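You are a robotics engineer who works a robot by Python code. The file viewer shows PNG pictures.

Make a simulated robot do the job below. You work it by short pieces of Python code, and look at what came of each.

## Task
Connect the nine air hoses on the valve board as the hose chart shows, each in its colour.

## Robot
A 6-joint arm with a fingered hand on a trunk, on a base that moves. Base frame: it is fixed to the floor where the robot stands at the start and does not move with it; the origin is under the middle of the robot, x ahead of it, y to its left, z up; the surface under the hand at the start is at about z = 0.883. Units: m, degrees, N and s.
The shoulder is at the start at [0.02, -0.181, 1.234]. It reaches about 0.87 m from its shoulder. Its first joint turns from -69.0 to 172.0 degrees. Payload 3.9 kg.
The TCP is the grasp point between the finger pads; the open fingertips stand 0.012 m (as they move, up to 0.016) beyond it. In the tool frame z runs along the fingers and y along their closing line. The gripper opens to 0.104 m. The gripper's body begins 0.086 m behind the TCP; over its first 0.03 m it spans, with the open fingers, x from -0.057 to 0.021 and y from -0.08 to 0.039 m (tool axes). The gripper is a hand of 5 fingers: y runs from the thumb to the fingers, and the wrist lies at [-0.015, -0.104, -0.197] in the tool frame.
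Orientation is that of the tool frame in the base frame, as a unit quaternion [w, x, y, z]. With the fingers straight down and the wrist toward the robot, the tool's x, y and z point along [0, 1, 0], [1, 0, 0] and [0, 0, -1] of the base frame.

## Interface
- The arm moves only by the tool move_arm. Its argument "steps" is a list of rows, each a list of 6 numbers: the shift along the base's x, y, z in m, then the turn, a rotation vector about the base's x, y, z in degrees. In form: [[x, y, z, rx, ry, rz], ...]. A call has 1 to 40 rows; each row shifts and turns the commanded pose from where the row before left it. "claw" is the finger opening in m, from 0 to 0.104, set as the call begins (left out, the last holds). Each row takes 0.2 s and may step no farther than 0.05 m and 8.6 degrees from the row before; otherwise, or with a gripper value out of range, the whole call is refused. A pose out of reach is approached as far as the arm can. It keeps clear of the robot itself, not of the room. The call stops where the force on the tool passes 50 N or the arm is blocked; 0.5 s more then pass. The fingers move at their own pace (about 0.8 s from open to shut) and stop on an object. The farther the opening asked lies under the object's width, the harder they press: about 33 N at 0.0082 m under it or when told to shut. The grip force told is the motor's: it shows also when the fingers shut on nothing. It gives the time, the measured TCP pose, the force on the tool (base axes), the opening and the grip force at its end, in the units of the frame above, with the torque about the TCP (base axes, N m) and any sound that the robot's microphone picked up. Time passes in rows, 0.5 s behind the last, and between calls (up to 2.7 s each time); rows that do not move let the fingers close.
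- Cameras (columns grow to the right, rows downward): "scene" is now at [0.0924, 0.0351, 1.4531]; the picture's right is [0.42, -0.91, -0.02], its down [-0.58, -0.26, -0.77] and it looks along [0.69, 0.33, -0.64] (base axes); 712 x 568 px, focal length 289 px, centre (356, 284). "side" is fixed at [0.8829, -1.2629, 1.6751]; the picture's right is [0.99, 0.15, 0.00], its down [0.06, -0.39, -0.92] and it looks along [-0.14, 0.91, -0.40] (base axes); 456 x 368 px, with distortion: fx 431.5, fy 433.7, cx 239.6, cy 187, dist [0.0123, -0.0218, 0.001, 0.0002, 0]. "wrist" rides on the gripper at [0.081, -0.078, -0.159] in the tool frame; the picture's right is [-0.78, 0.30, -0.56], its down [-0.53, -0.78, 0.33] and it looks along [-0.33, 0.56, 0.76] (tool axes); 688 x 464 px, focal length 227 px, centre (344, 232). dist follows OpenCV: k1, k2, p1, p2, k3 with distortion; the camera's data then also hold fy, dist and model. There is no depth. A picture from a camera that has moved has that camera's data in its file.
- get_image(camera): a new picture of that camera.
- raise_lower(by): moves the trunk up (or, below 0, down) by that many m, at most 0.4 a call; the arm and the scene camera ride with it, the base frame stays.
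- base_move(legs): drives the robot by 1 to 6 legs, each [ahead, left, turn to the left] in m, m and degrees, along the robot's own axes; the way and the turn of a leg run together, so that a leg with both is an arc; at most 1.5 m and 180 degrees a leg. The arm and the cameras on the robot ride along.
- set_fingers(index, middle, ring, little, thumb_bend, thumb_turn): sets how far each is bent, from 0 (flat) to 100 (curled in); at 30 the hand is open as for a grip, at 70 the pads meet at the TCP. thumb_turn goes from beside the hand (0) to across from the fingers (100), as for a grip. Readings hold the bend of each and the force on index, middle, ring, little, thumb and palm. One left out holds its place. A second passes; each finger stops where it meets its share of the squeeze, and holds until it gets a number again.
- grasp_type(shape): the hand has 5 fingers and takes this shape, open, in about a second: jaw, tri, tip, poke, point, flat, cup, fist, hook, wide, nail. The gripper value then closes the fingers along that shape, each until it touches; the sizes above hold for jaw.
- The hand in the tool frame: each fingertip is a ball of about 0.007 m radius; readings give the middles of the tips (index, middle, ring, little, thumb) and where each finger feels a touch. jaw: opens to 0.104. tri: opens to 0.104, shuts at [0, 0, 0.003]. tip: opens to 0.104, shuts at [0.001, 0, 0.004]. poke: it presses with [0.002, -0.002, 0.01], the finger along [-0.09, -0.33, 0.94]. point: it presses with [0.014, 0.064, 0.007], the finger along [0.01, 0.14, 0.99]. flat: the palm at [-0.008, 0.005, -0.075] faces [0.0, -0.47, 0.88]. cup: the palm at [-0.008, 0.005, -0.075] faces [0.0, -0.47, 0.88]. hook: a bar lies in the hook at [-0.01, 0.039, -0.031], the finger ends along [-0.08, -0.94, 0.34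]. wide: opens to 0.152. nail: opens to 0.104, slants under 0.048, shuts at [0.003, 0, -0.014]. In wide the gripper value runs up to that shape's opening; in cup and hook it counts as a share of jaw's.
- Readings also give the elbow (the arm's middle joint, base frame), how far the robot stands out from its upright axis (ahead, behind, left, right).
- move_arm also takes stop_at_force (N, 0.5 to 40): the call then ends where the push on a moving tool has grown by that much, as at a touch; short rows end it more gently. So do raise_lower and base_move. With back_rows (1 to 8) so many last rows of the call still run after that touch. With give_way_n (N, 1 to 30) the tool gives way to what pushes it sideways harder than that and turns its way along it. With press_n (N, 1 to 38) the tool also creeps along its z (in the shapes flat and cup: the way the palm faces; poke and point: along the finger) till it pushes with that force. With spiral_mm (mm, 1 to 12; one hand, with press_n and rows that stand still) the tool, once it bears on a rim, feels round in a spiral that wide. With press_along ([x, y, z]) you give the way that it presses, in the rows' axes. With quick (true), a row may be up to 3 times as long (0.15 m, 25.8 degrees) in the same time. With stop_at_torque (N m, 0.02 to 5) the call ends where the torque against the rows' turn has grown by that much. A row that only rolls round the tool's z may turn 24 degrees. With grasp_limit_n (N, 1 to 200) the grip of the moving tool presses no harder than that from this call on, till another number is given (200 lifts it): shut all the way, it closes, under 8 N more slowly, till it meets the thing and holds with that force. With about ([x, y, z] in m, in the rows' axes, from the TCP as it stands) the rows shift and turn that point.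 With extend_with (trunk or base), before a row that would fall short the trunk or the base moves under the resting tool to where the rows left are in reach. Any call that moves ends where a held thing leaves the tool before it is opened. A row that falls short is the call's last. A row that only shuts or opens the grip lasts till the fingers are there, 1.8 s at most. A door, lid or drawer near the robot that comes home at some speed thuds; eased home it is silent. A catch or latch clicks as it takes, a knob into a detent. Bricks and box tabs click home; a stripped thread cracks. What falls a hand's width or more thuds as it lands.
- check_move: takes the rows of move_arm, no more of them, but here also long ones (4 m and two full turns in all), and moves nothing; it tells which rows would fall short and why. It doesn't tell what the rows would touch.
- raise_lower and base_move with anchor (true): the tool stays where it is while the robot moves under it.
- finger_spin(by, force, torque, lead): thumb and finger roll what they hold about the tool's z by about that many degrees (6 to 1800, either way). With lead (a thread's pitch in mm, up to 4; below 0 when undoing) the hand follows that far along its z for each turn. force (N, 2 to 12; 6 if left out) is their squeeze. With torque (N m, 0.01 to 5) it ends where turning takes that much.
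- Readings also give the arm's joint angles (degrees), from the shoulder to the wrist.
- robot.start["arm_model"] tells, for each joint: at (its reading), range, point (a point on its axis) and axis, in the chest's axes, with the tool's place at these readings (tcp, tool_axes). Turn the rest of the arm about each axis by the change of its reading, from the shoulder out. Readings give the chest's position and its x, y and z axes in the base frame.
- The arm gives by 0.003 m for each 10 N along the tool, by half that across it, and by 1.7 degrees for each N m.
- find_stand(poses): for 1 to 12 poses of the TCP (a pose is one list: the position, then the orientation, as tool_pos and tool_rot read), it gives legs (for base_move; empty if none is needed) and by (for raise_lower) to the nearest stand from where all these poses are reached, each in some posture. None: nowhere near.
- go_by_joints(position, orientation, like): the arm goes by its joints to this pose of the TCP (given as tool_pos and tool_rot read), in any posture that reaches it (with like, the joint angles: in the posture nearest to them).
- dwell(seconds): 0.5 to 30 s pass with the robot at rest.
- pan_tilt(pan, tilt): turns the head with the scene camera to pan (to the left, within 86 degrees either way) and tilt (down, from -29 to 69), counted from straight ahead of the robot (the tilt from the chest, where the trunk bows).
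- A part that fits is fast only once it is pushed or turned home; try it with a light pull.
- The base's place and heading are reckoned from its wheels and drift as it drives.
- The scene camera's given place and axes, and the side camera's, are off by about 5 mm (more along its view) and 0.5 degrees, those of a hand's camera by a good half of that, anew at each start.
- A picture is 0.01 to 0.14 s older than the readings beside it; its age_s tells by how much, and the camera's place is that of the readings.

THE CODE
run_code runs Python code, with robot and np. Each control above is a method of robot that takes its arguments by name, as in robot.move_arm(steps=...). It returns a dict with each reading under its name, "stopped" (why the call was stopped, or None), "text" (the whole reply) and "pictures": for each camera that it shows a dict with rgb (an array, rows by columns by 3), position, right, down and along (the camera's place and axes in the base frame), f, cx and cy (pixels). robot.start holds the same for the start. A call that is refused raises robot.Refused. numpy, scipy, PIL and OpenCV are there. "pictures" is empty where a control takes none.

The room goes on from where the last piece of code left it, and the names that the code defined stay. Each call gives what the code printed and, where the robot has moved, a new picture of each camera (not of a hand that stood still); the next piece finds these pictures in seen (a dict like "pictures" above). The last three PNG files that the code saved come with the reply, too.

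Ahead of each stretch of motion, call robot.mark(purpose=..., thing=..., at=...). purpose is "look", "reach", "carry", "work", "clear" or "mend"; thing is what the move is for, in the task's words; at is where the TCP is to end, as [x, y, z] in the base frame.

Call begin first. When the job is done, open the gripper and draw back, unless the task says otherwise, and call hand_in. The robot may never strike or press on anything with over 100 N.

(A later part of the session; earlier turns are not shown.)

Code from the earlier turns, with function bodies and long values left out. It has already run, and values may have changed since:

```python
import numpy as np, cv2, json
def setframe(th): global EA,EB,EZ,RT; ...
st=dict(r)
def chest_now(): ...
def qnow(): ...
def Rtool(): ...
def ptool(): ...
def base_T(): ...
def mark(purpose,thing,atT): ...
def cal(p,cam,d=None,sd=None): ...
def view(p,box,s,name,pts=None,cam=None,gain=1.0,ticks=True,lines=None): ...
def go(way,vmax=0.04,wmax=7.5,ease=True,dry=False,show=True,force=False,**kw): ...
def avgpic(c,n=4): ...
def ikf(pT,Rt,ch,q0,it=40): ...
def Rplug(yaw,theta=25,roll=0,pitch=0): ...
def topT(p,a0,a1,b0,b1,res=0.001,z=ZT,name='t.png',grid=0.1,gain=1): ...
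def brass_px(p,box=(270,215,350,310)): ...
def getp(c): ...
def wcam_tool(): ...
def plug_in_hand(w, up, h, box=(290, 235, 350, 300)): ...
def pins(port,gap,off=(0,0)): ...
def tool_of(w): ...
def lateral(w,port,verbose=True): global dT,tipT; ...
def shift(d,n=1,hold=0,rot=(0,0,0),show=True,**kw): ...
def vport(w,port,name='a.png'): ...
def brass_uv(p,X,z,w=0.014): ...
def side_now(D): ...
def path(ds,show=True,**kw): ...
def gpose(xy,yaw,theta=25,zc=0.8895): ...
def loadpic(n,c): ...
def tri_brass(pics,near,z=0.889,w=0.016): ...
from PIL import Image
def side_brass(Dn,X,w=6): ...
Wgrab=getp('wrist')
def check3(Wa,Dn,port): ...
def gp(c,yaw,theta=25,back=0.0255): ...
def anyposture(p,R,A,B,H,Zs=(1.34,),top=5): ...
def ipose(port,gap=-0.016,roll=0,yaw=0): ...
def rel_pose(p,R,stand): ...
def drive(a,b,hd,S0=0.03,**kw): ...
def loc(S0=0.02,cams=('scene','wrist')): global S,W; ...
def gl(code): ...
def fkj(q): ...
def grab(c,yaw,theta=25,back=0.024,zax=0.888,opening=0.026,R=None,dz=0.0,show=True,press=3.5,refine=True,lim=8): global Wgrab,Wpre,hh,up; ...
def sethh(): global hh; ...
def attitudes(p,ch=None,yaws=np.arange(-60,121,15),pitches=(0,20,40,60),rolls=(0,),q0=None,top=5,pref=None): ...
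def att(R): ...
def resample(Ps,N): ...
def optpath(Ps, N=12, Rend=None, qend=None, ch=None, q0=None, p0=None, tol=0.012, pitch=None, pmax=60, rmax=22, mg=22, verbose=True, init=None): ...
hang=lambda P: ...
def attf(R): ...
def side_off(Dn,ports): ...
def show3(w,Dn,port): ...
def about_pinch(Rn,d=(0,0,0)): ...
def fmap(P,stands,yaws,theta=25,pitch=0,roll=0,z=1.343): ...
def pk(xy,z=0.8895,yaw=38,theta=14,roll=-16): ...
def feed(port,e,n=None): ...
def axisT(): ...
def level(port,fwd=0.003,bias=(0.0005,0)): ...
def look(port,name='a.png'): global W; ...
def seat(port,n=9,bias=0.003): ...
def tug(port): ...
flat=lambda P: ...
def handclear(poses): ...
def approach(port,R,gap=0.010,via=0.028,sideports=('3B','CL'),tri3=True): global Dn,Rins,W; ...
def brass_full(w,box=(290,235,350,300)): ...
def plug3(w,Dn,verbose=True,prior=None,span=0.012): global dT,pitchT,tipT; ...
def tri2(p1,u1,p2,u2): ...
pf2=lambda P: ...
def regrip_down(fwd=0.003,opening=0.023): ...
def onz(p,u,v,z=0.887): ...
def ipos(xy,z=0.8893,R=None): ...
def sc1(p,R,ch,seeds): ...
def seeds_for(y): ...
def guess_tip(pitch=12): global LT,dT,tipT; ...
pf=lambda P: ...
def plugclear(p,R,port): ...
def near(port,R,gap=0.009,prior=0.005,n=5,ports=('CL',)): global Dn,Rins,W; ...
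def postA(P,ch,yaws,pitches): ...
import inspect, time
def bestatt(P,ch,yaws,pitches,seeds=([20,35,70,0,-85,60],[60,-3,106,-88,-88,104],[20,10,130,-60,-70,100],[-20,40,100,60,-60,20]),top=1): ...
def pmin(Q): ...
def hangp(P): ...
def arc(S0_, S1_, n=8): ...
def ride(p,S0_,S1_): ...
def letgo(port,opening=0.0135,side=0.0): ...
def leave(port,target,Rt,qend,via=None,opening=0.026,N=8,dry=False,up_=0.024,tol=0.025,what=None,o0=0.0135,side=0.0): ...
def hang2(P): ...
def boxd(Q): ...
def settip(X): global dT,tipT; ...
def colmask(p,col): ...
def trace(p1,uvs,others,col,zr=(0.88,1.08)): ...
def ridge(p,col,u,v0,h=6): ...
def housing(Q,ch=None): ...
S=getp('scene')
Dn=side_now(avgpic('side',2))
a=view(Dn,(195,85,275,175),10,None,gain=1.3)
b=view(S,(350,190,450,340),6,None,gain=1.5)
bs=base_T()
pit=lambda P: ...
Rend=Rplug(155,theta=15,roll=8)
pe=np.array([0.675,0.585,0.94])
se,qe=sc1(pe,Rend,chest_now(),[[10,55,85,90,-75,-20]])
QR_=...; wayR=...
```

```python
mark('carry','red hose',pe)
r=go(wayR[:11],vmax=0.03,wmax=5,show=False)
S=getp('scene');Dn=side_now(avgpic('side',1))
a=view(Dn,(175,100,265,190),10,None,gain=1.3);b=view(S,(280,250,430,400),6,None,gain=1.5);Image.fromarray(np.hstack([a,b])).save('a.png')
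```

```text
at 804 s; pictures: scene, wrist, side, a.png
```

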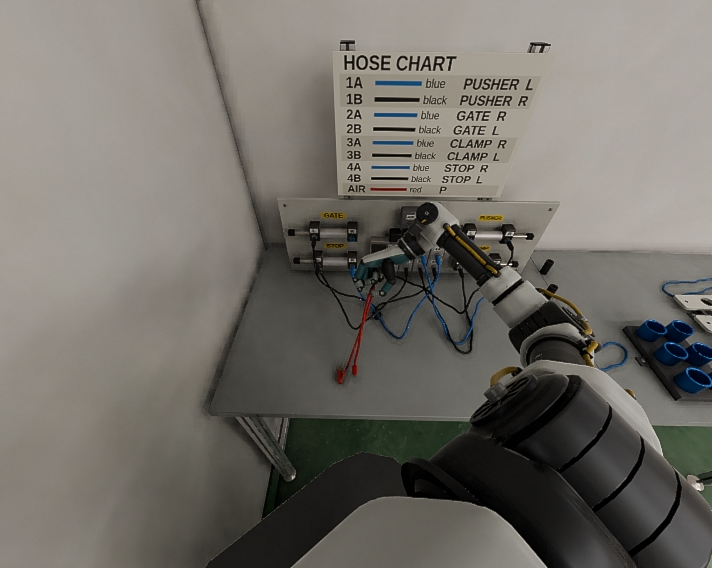

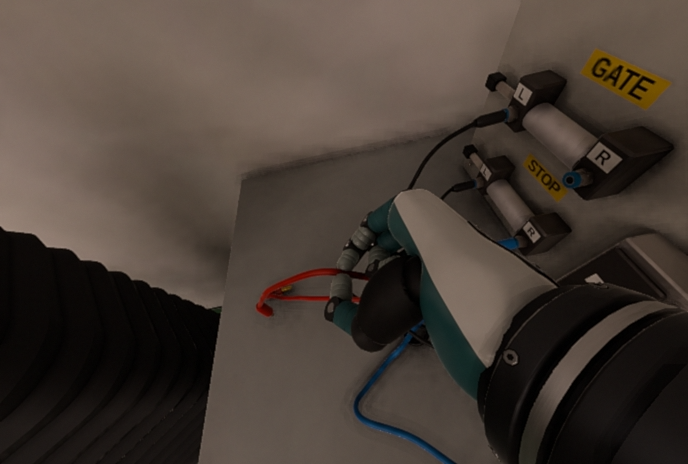

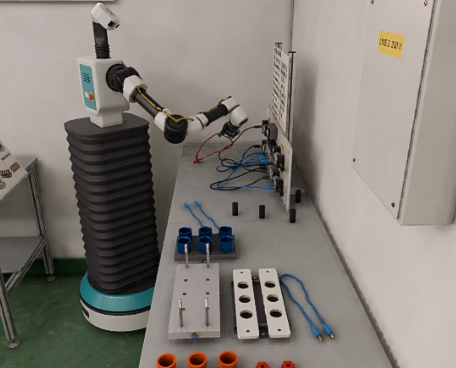

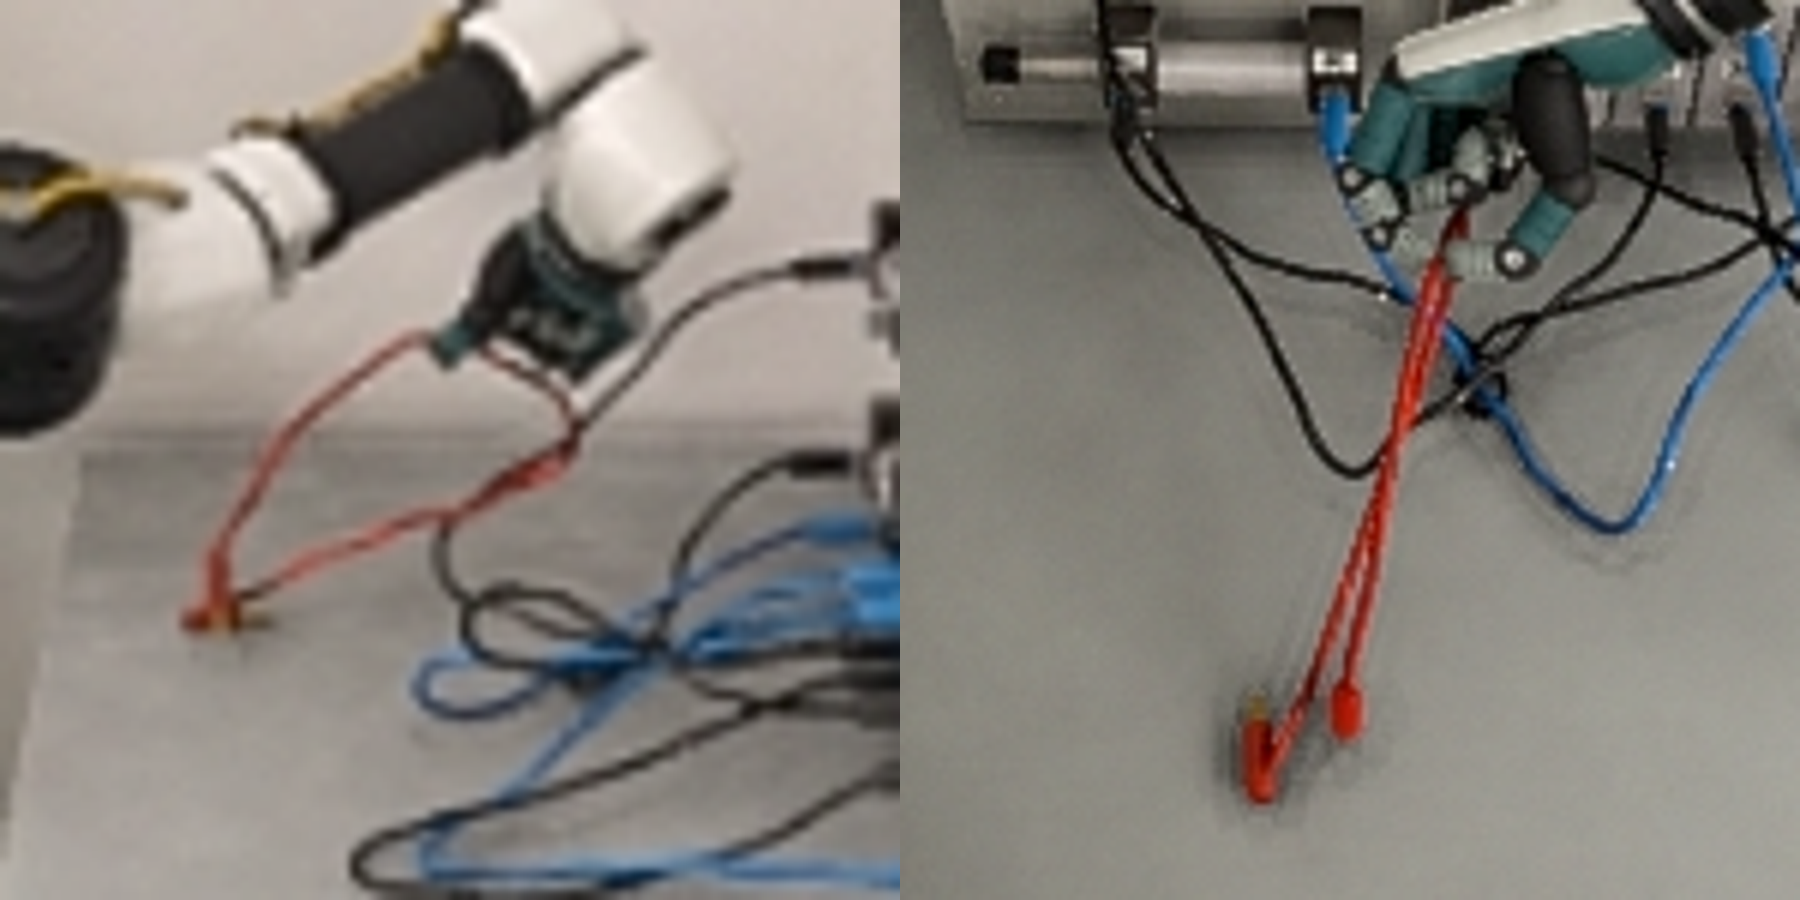

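```python
p0=ptool();R1=Rplug(158,pitch=16,roll=4)
way=[(p0+[0.022,-0.035,0.004],Rtool()),(p0+[0.045,-0.085,-0.018],R1)]
r=go(way,vmax=0.02,wmax=5,show=False)
def pics2():
    global S,Dn
    S=getp('scene');Dn=side_now(avgpic('side',1))
    a=view(Dn,(180,115,270,205),10,None,gain=1.3);b=topT(S,0.42,0.78,0.45,0.85,0.0004,z=0.887,name=None,grid=0.05,gain=1.5);Image.fromarray(np.hstack([a,b[:900]])).save('a.png')
pics2();print(ptool())
```

```text
[0.6756 0.5815 1.024 ]
at 809 s; pictures: scene, wrist, side, a.png
```

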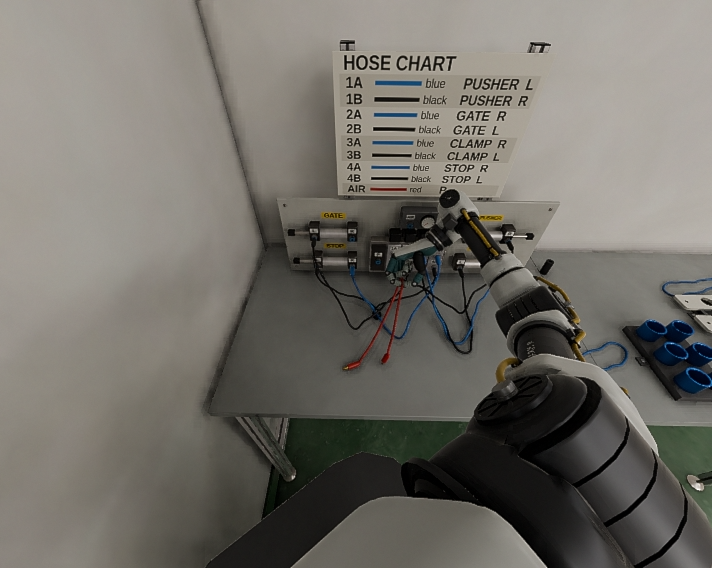

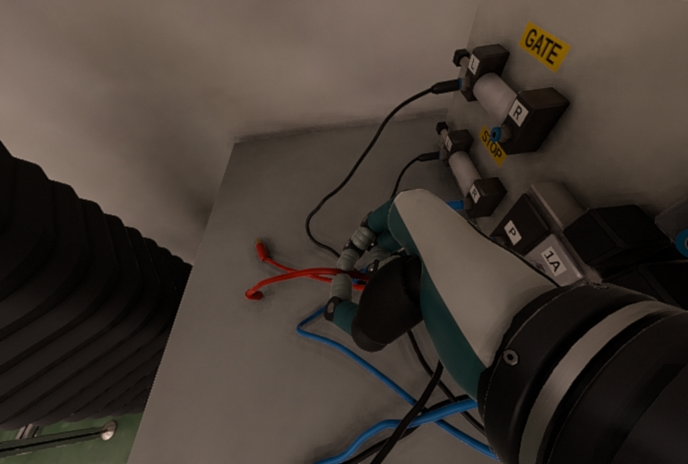

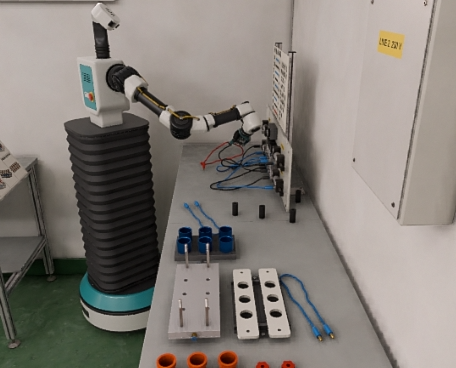

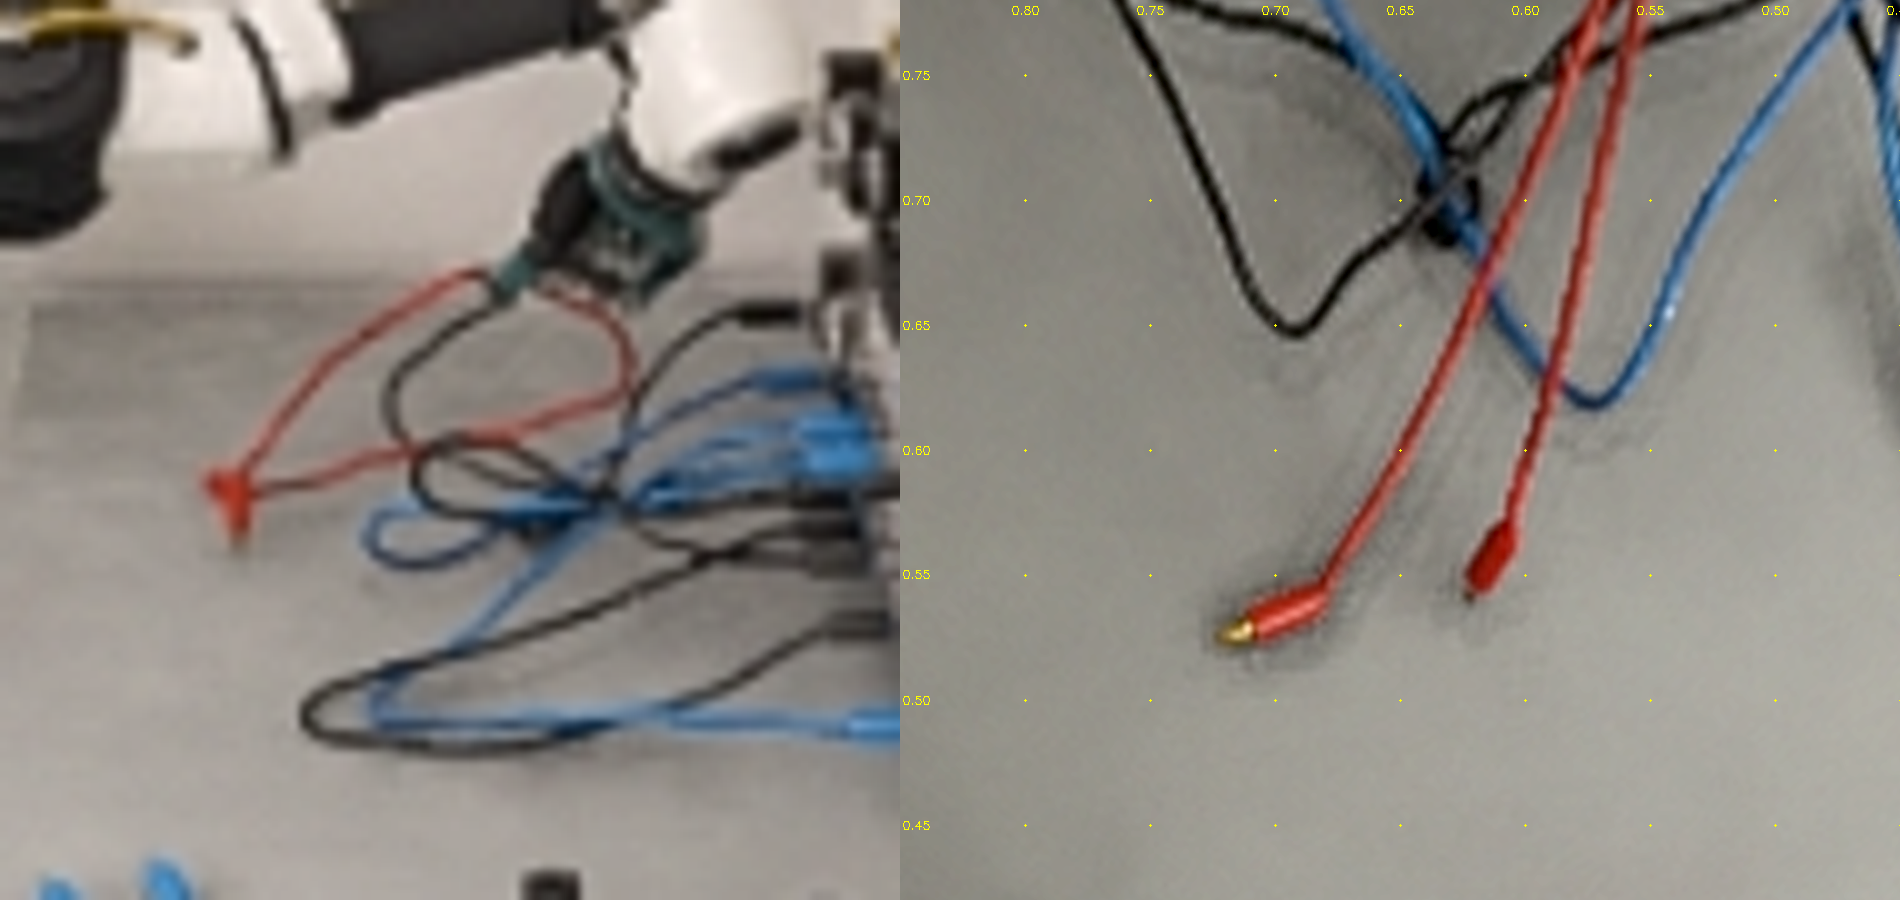

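```python
p0=ptool();R1=Rplug(160,pitch=8,roll=4)
way=[(p0+[0.008,-0.035,-0.025],Rplug(159,pitch=12,roll=4)),(p0+[0.02,-0.062,-0.06],R1)]
r=go(way,vmax=0.016,wmax=5,show=False);pics2();print(ptool(),st['finger forces'],(np.array(st['wrist_force'])@RT).round(1))
```

```text
[0.6941 0.5186 0.9639] [0.1, 0.1, 0.0, 0.1, 0.0, 0.1] [-0.4  0.7  0.3]
at 811 s; pictures: scene, wrist, side, a.png
```

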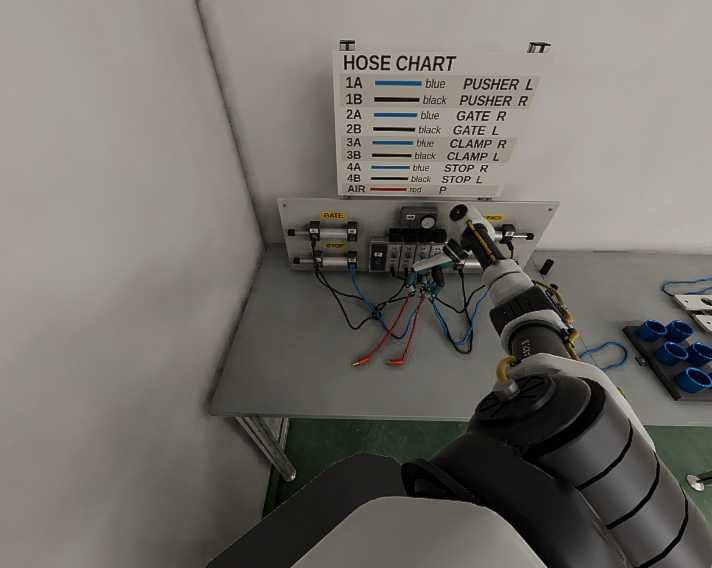

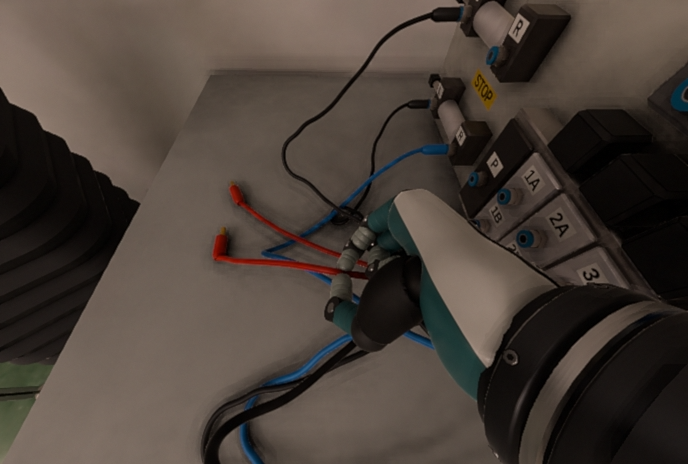

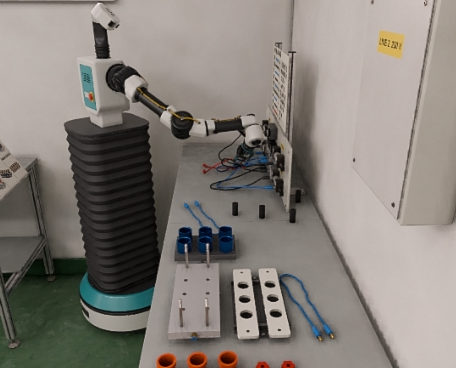

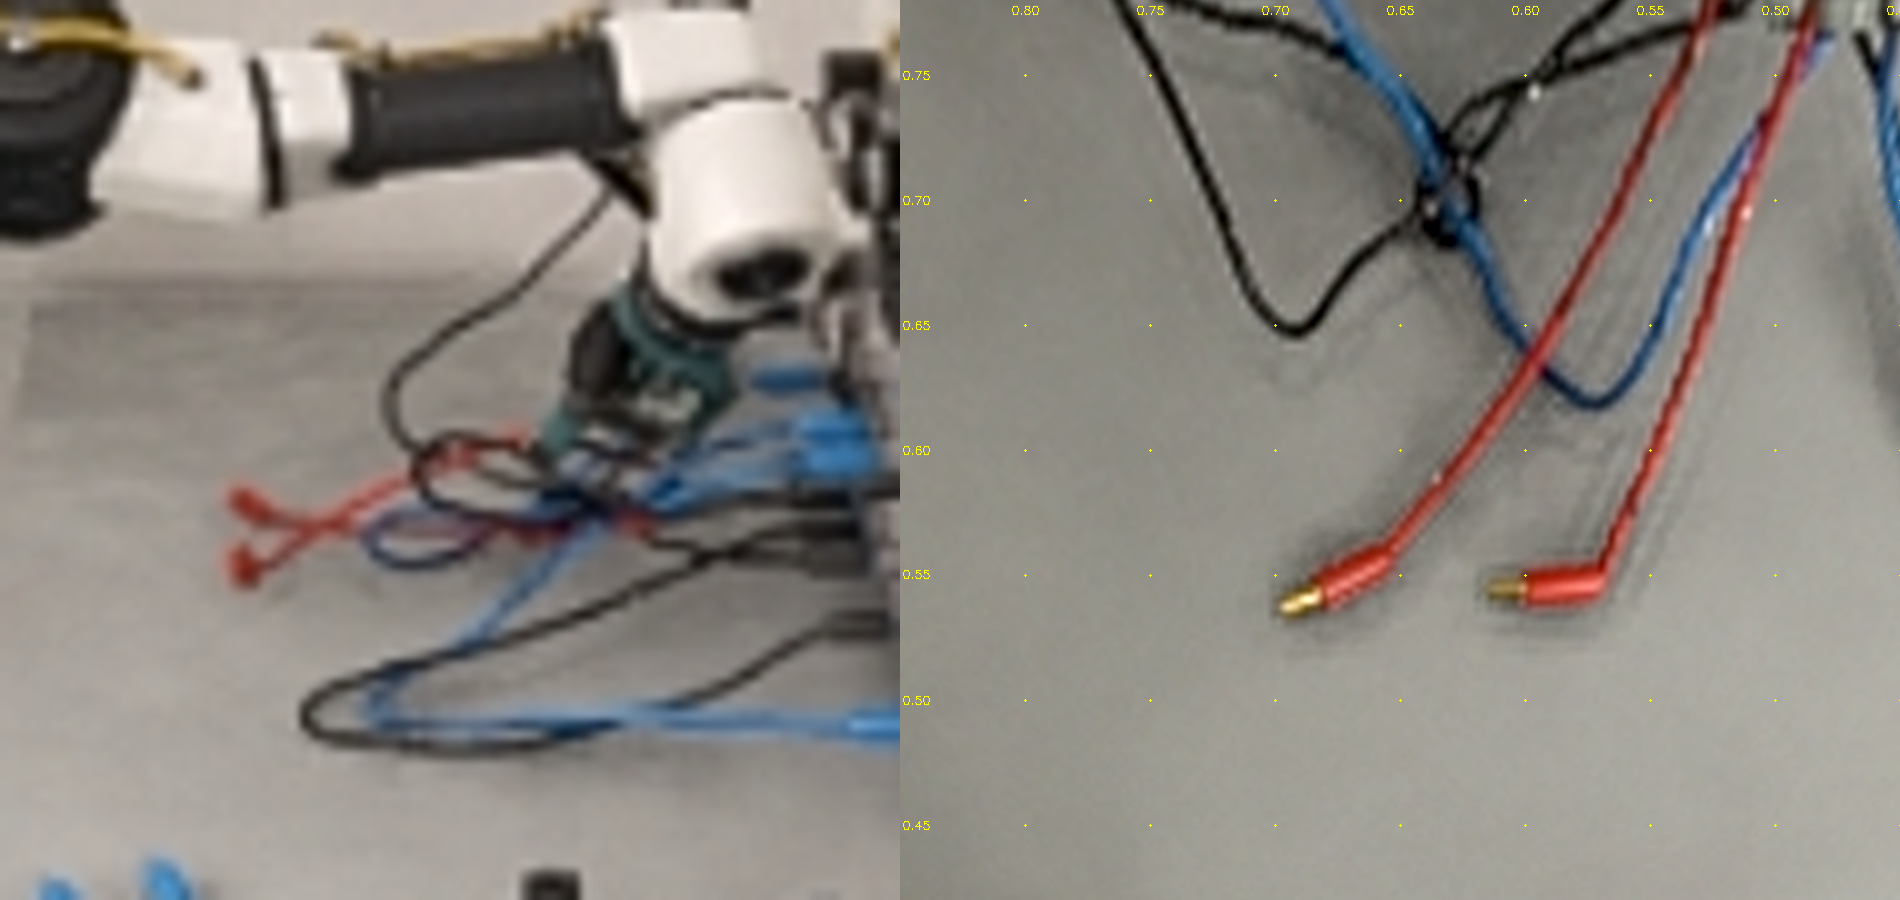

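```python
cR=np.array([0.539,0.690]);pG,RG=gp(cR,117,back=0.027)
sg,qg=sc1(pG+[0,0,0.045],RG,chest_now(),[[-20,65,120,80,-50,10],[-40,60,120,40,-40,50]]);print(sg,qg,sc1(pG,RG,chest_now(),[qg]))
p0=ptool();R0=Rtool();p1=p0+[0,-0.004,-0.018];p2=p1+[0,0,0.05];q2_,_,_=ikf(p2,R0,chest_now(),qnow())
way,Q=optpath([(0.62,0.60,0.995),pG+[0,0,0.045]],N=7,q0=q2_,p0=p2,Rend=RG,qend=qg,pitch=lambda P:0,tol=0.015,rmax=25,verbose=True)
good=go([(p1,R0),(p2,R0)]+way,dry=True)
```

```text
18.562218568643615 [-29.607   45.9291 125.4378  34.014  -43.675   44.4113] (np.float64(25.34351666756349), array([-26.3111,  36.4355, 118.6565,  35.5413, -44.0847,  32.7334]))
[0.676 0.54  0.995] [159   5  10] [ 17  58  76  94 -94 -28] off 0.004 clr 0.3
[0.652 0.566 0.995] [156   2  15] [  9  60  90  91 -89 -15] off 0.002 clr 0.3
[0.629 0.592 0.993] [150  -1  18] [  3  62 102  86 -82  -2] off 0.003 clr 0.31
[0.609 0.615 0.979] [142  -4  18] [ -4  62 111  78 -75  11] off 0.004 clr 0.27
[0.59  0.637 0.956] [134  -6  14] [-12  59 118  66 -65  23] off 0.008 clr 0.24
[0.572 0.657 0.934] [126  -4   8] [-21  54 123  51 -55  34] off 0.01 clr 0.21
[0.55  0.669 0.92 ] [117   0   0] [-30  46 125  34 -44  44] off 0.0 clr 0.17
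rows 12 err 0.0 qmin [ -30.   46.   53.   34. -100.  -46.] qmax [ 27.  62. 125.  95. -44.  44.] qend [-30.  46. 125.  34. -44.  44.] step 15.0 elbow minz 1.126 wrist max a,b 0.777 0.541
    hand a<=0.804 (end 0.624) z>=0.930 b<=0.687 | cam a<=0.702
at 811 s; pictures: scene, wrist, side
```

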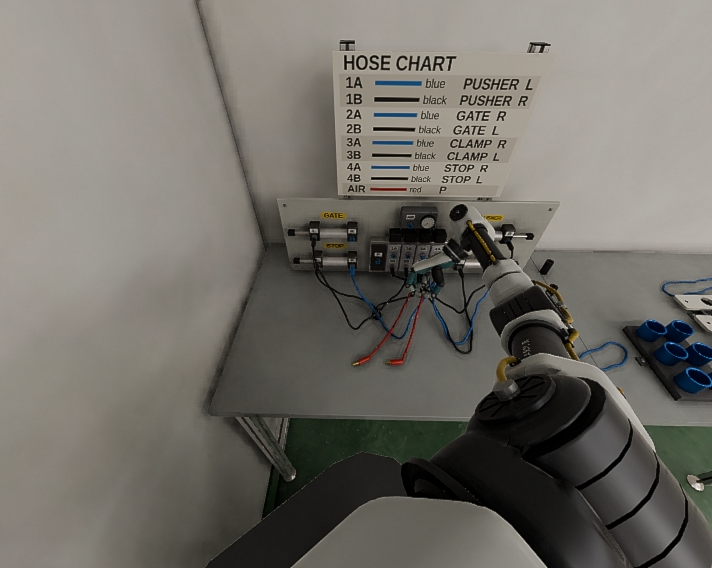

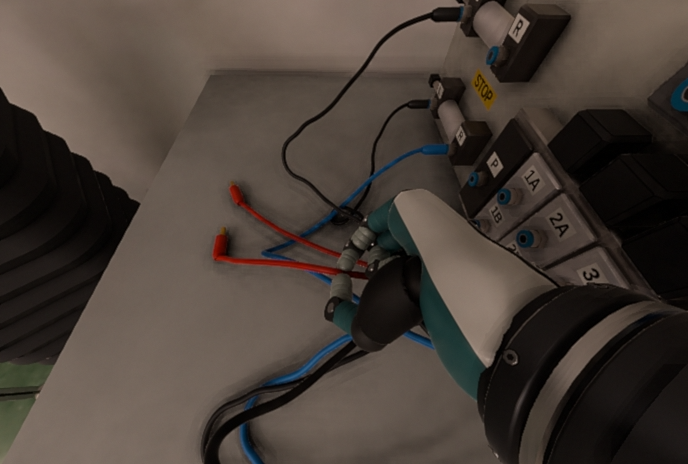

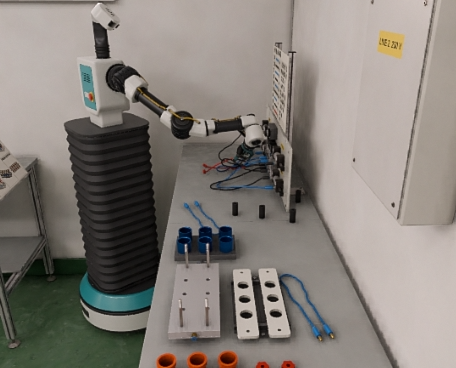

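```python
print([round(plugclear(p1,R0,k),3) for k in ('2B','3A','3B','1B','4A')])
r=path([[0,-0.002,-0.006]]*2,show=False)
mark('clear','red hose',p2)
r=path([[0,0,0]]*2+[[0,0,0.008],[0,0,0.016],[0,0,0.02]],claw=0.026,show=False);pics2()
```

```text
[np.float64(0.03), np.float64(0.021), np.float64(0.045), np.float64(0.056), np.float64(0.045)]
at 814 s; pictures: scene, wrist, side, a.png
```

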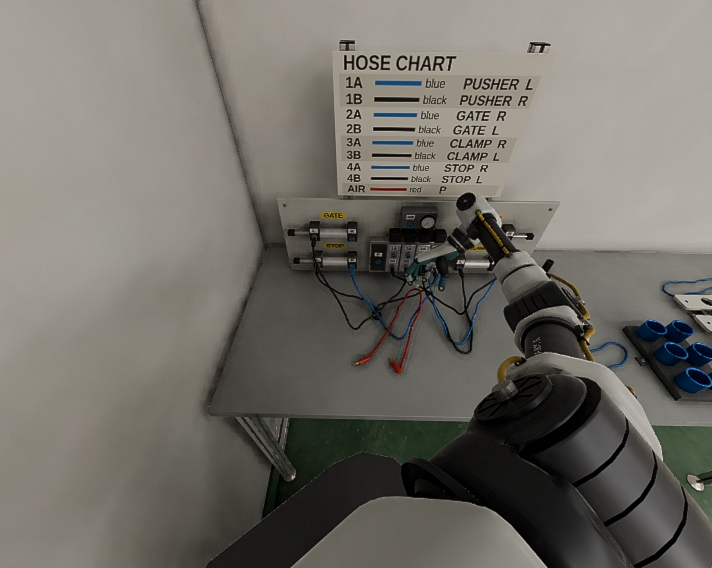

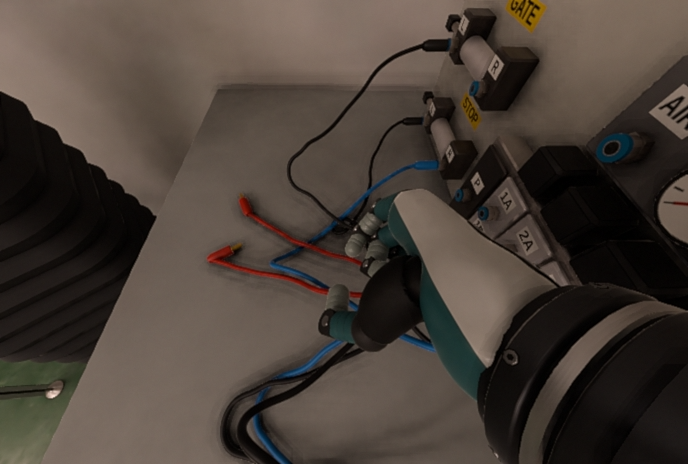

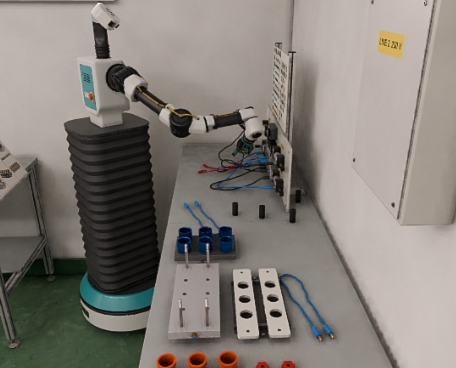

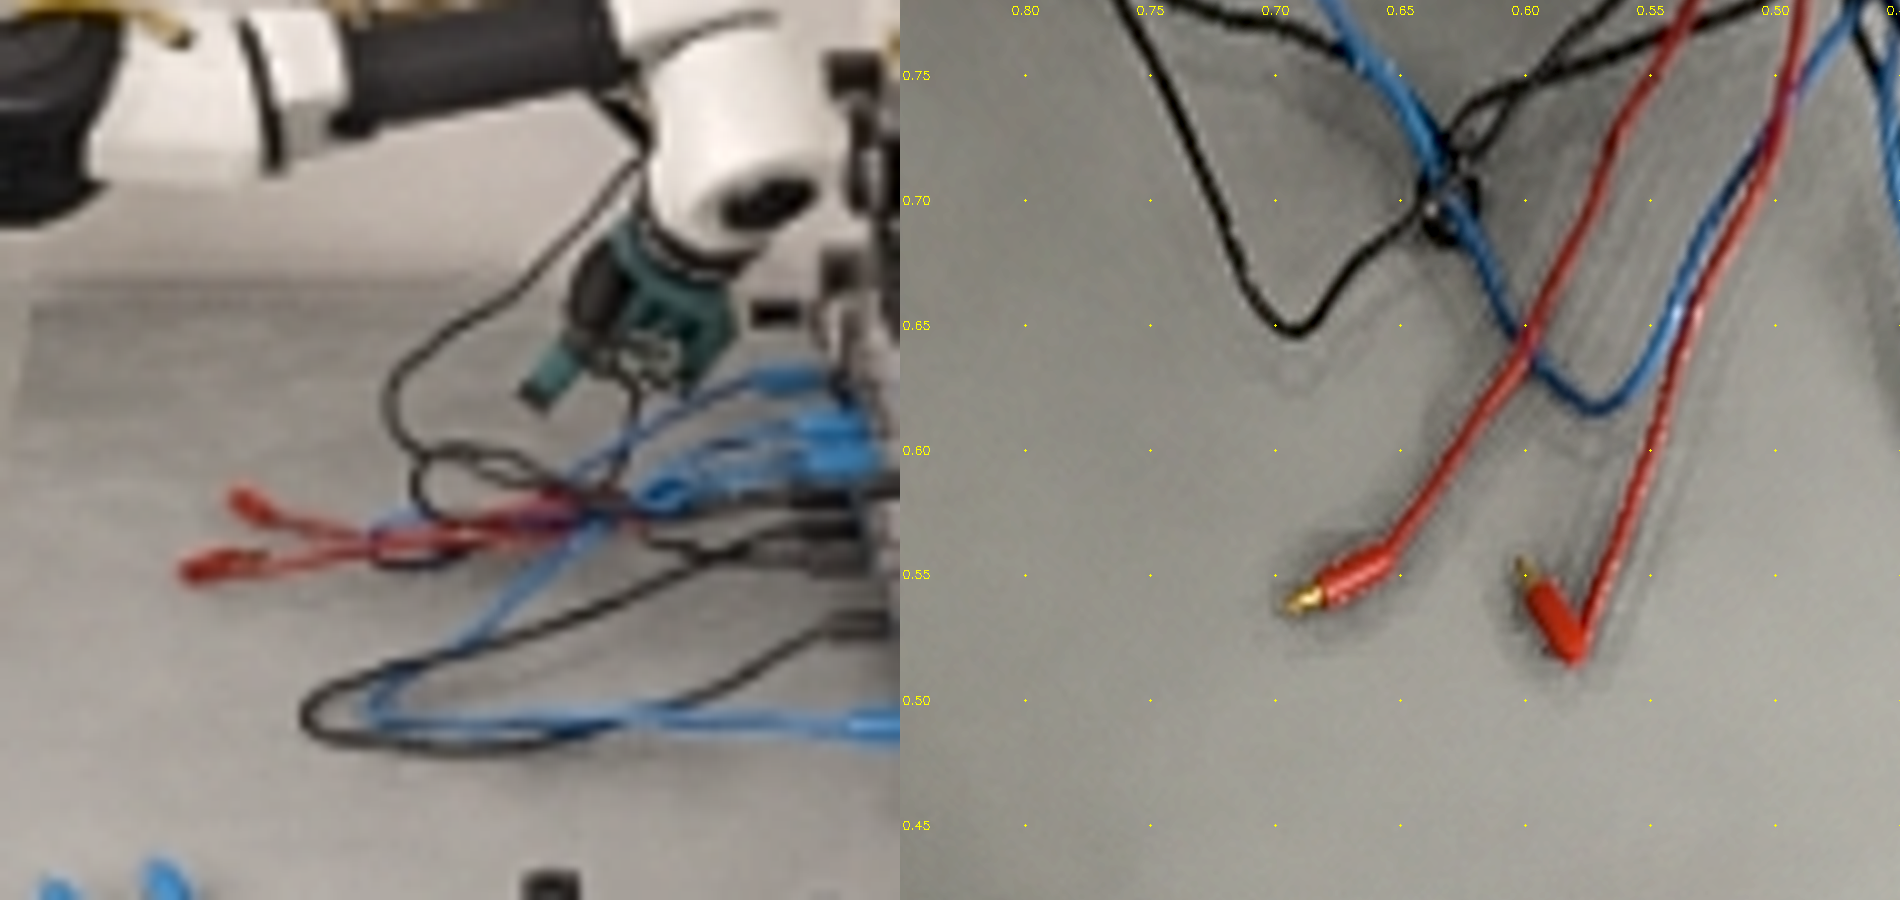

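```python
cR=np.array([0.540,0.689]);pG,RG=gp(cR,117,back=0.027)
way,Q=optpath([(0.62,0.60,0.995),pG+[0,0,0.045]],N=7,Rend=RG,qend=qg,pitch=lambda P:0,tol=0.015,rmax=25,verbose=False)
mark('reach','red hose, first plug',pG)
r=go(way,vmax=0.04,wmax=8,show=False)
r=grab(cR,117,back=0.027,zax=0.887)
```

```text
refined [0.5438 0.684 ] 123.0 [0.012  0.0235] shift [ 0.0038 -0.005 ]
t 820.2 stop None T [0.5567 0.6641 0.8737] F [-0.3407 -0.118   2.2   ] M [-0.0484  0.0126  0.03  ] gap 0.0265 gf 0.1 ff [0.6, 0.1, 0.0, 0.1, 1.9, 0.1] q [-26.2, 37.9, 0.0, 117.9, 36.6, -42.9, 32.8]
{'touch': [[-0.0014, 0.0157, -0.0085], None, None, None, [-0.0028, -0.0234, -0.0071]], "joints allow a turn about the tool's z of": [90.0, -130.0]}
t 821.8 stop None T [0.557  0.6639 0.8733] F [-1.0725 -0.5474  3.5   ] M [-0.024   0.0269 -0.03  ] gap 0.0076 gf 7.5 ff [9.7, 0.0, 0.1, 0.0, 9.9, 0.0] q [-26.1, 37.9, 0.0, 117.7, 36.6, -42.9, 32.7]
{'mean force': [0.18, -0.07, 3.45], 'touch': [[0.0028, 0.0058, -0.0133], None, None, None, [0.0023, -0.0084, -0.014]], "joints allow a turn about the tool's z of": [90.0, -130.0]}
tips [[0.5661 0.6659 0.8877]
 [0.5473 0.6549 0.8887]] [[0.5634, 0.6638, 0.8866], None, None, None, [0.5511, 0.6567, 0.8869]]
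hh 0.0131 (array([306. , 258.6]), np.float64(16.5), array([ 8.4, 18.2]))
at 822 s; pictures: scene, wrist, side, a.png
```

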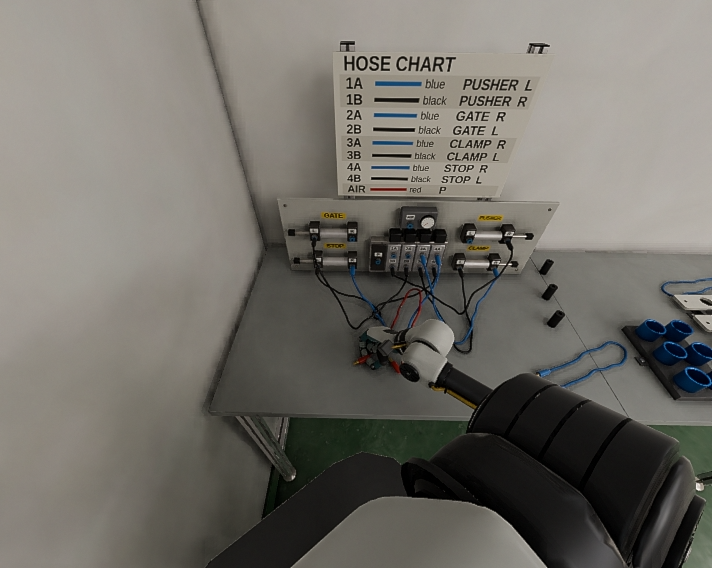

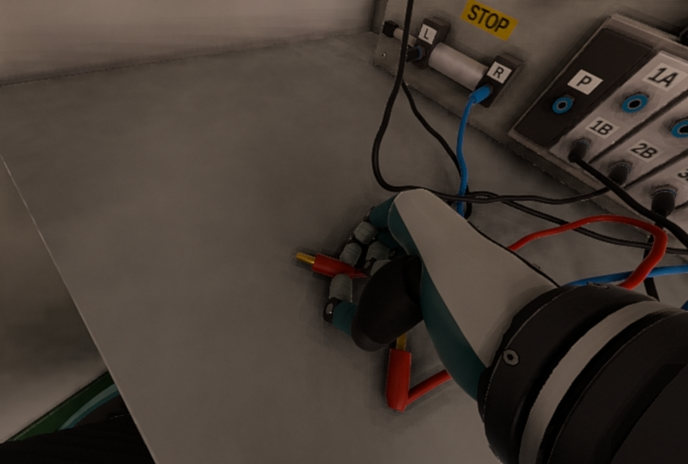

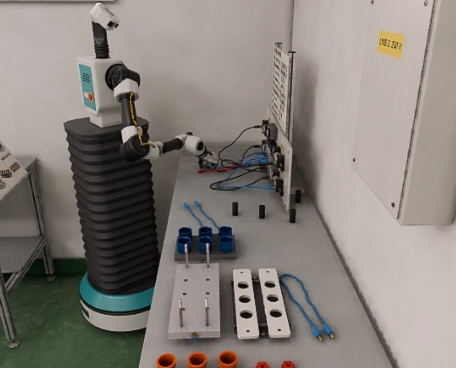

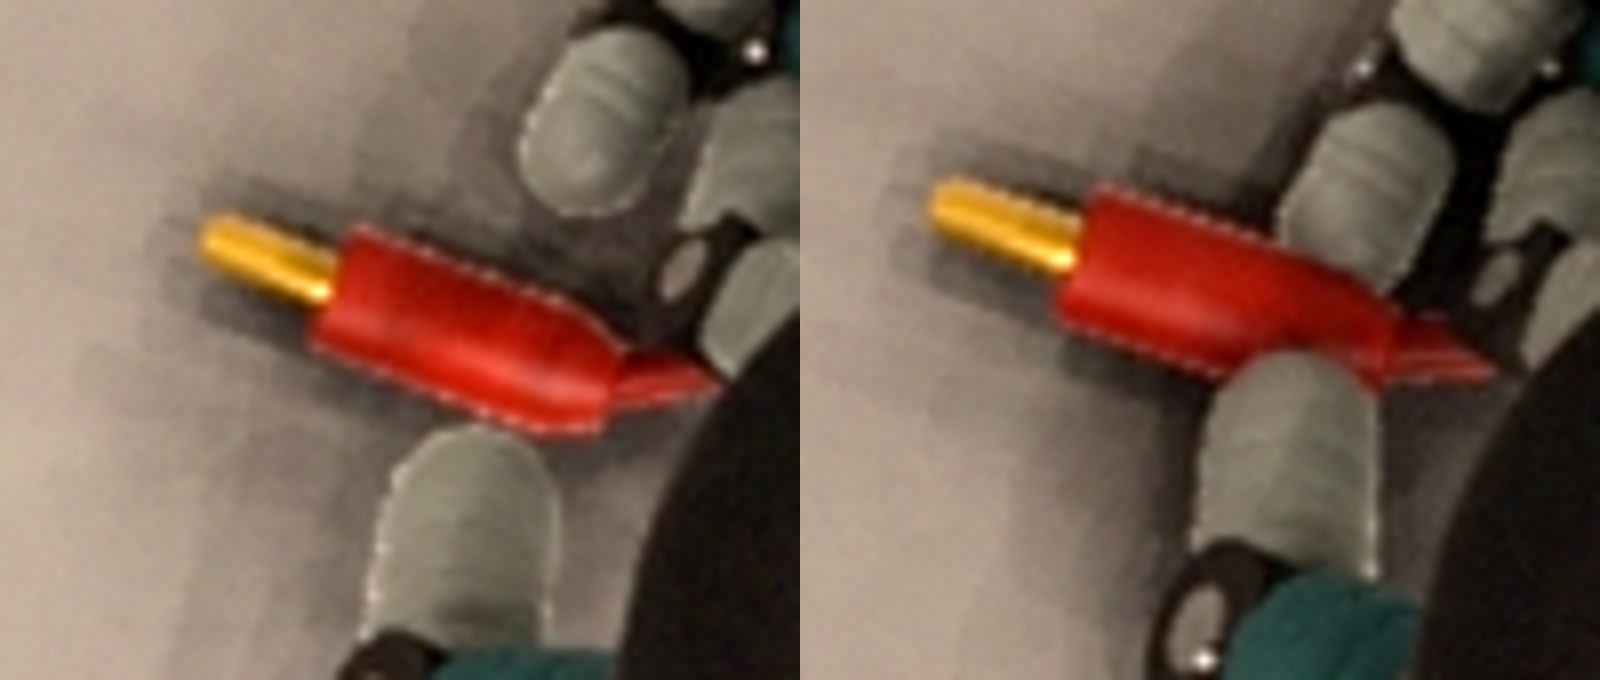

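```python
def brass(p,near,z=0.890,w=0.02,res=0.0002):
    im=topT(p,near[0]-w,near[0]+w,near[1]-w,near[1]+w,res,z=z,name=None,grid=0).astype(float)
    m=(im[...,0]-im[...,2])/(im[...,0]+im[...,2]+20);M=((m>0.33)&(im[...,1]>0.5*im[...,0])).astype(np.uint8)
    n,L,stt,ce=cv2.connectedComponentsWithStats(M);k=1+np.argmax(stt[1:,4]);yy,xx=np.nonzero(L==k)
    Pn=np.stack([near[0]+w-yy*res,near[1]+w-xx*res],1);c=Pn.mean(0);ev,V=np.linalg.eigh(np.cov(Pn.T));return c,np.degrees(np.arctan2(V[1,1],V[0,1]))%180,np.sqrt(ev*12)
print(brass(Wpre,cR,z=0.887,w=0.014));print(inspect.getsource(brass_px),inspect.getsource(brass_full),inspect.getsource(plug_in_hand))
sethh();lateral(Wgrab,'P');Rins=Rplug(0,roll=0);pI=pins('P',0.013);sI,qI=sc1(pI,Rins,chest_now(),[[39,12,49,-38,-89,126]]);print(pI,sI,qI)
p0=ptool()
way,Q=optpath([p0+[0,0,0.03],(0.585,0.665,0.965),(0.66,0.64,0.99),(0.74,0.62,0.98),pI],N=14,Rend=Rins,qend=qI,pitch=lambda P:np.clip((P[2]-0.93)/0.1,0,1)*10,tol=0.008,verbose=True)
way=[(p0+[0,0,0.012],Rtool(),0.008)]+way;go(way,dry=True)
print([round(min(plugclear(w[0],w[1],k) for w in way),3) for k in ('SR','1B')],[round(plugclear(*ipose('P',roll=ro),k),3) for ro in (0,5) for k in ('SR','1B')])
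```

```text
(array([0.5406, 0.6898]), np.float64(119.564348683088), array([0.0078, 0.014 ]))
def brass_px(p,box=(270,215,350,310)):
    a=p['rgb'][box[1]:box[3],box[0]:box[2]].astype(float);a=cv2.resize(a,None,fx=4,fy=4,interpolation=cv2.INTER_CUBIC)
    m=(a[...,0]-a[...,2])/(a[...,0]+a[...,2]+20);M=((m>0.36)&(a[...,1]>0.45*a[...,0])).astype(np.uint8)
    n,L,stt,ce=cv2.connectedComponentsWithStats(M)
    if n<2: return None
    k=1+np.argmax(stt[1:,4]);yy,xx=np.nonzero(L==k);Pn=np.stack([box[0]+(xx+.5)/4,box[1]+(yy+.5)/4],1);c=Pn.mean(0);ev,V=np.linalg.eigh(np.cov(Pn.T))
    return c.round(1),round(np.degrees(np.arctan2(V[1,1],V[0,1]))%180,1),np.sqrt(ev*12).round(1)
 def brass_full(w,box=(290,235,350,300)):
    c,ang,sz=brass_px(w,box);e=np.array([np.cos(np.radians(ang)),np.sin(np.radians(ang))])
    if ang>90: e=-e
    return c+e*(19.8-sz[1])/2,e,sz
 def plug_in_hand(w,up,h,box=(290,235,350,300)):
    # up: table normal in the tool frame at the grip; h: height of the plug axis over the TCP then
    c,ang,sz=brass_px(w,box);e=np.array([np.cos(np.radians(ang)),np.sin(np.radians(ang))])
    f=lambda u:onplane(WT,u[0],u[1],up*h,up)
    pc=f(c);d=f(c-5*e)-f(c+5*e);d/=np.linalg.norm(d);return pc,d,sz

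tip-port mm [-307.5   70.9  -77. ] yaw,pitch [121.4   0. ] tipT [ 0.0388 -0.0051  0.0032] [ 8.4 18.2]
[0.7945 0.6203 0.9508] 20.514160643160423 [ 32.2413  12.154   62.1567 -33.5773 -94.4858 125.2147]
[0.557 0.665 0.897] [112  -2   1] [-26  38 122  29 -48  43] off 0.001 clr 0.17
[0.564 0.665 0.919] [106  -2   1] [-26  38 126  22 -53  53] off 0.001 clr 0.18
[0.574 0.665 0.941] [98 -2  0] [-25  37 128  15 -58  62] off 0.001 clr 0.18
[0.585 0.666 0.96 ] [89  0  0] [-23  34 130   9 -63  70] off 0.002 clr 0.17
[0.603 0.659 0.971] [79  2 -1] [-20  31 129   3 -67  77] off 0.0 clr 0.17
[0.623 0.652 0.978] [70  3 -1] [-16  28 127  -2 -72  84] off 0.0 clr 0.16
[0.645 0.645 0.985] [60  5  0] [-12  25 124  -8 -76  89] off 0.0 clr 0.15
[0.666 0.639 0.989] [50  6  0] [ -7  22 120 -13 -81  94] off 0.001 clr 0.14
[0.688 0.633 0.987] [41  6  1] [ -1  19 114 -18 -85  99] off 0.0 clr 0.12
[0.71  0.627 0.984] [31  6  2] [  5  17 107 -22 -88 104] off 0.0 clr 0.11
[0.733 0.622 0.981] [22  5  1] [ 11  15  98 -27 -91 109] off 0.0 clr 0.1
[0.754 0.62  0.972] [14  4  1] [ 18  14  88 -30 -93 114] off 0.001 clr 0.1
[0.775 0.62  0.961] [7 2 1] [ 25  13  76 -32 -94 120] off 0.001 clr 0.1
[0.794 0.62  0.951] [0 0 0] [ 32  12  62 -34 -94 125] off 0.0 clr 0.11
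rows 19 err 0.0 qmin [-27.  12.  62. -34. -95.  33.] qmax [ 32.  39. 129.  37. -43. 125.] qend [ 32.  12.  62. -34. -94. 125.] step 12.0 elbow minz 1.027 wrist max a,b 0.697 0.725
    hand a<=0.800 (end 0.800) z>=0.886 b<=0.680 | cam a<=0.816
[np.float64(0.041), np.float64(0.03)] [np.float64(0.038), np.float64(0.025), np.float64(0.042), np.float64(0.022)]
at 822 s; pictures: scene, wrist, side
```

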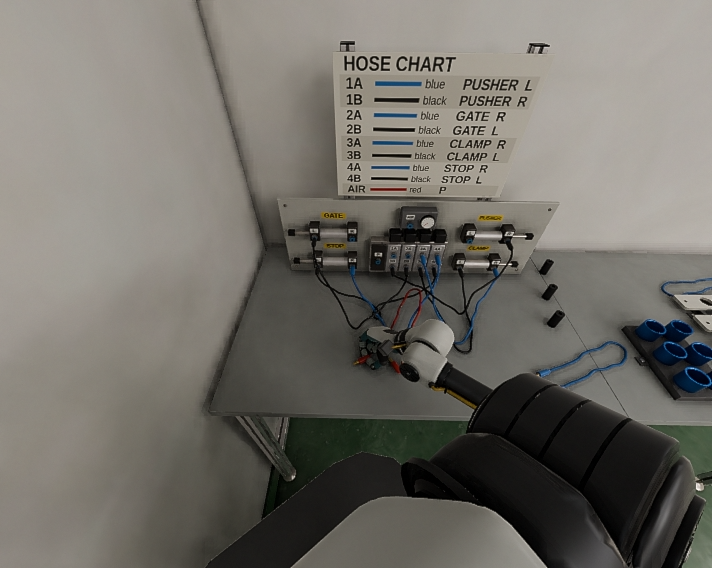

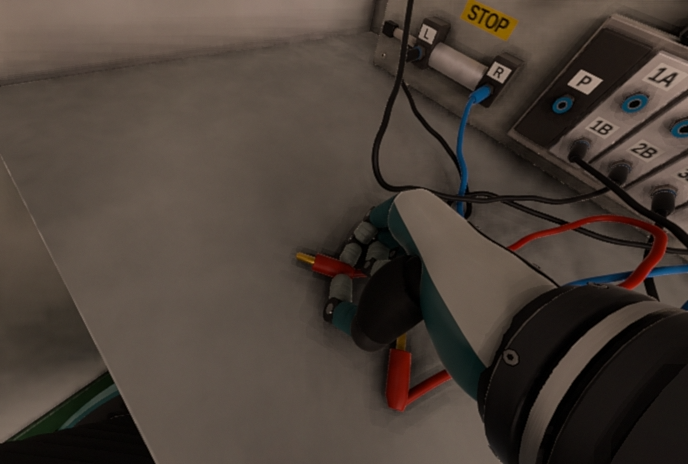

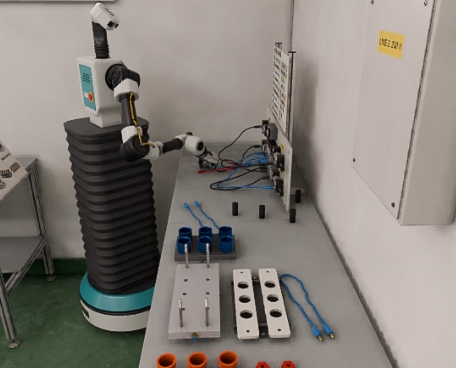

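```python
Rins=Rplug(-3,roll=0);pI=pins('P',0.013);sI,qI=sc1(pI,Rins,chest_now(),[qI])
way,Q=optpath([p0+[0,0,0.03],(0.585,0.675,0.965),(0.66,0.668,0.998),(0.74,0.638,0.985),pI],N=14,Rend=Rins,qend=qI,pitch=lambda P:np.clip((P[2]-0.93)/0.1,0,1)*10,tol=0.008,verbose=False)
way=[(p0+[0,0,0.012],Rtool(),0.008)]+way
mark('carry','red hose plug to P',ipose('P')[0])
r=go(way,vmax=0.028,wmax=7);r=path([[0,0,0]],show=False)
W=cal(avgpic('wrist',2),'wrist');print(st['touch'],st['finger forces'],brass_px(W,(285,232,350,290)));sethh()
e0=lateral(W,'P');Dn=side_now(avgpic('side',6));show3(W,Dn,'P')
```

```text
rows 21 err 0.0 qmin [-27.  12.  59. -34. -96.  33.] qmax [ 34.  39. 129.  37. -43. 128.] qend [ 34.  12.  59. -34. -96. 128.] step 11.0 elbow minz 1.025 wrist max a,b 0.703 0.732
    hand a<=0.801 (end 0.801) z>=0.886 b<=0.688 | cam a<=0.820
t 827.2 stop None T [0.7942 0.6232 0.9522] F [-0.4123  0.004  -0.9   ] M [ 0.029  -0.0076  0.03  ] gap 0.0064 gf 4.0 ff [4.4, 0.0, 0.0, 0.0, 4.6, 0.0] q [33.2, 11.6, 0.0, 61.6, -34.1, -96.8, 127.5]
{'touch': [[0.0029, 0.0049, -0.0131], None, None, None, [0.0024, -0.008, -0.0145]], "joints allow a turn about the tool's z of": [50.0, -280.0]}
[[0.003, 0.0047, -0.013], None, None, None, [0.003, -0.0085, -0.015]] [4.4, 0.1, 0.0, 0.1, 4.5, 0.0] (array([304.6, 261.1]), np.float64(14.2), array([ 6.6, 17.7]))
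tip-port mm [-12.2   2.6   2.8] yaw,pitch [3.8 0.2] tipT [ 0.0391 -0.0081  0.0028] [ 6.6 17.7]
at 827 s; pictures: scene, wrist, side, a.png
```

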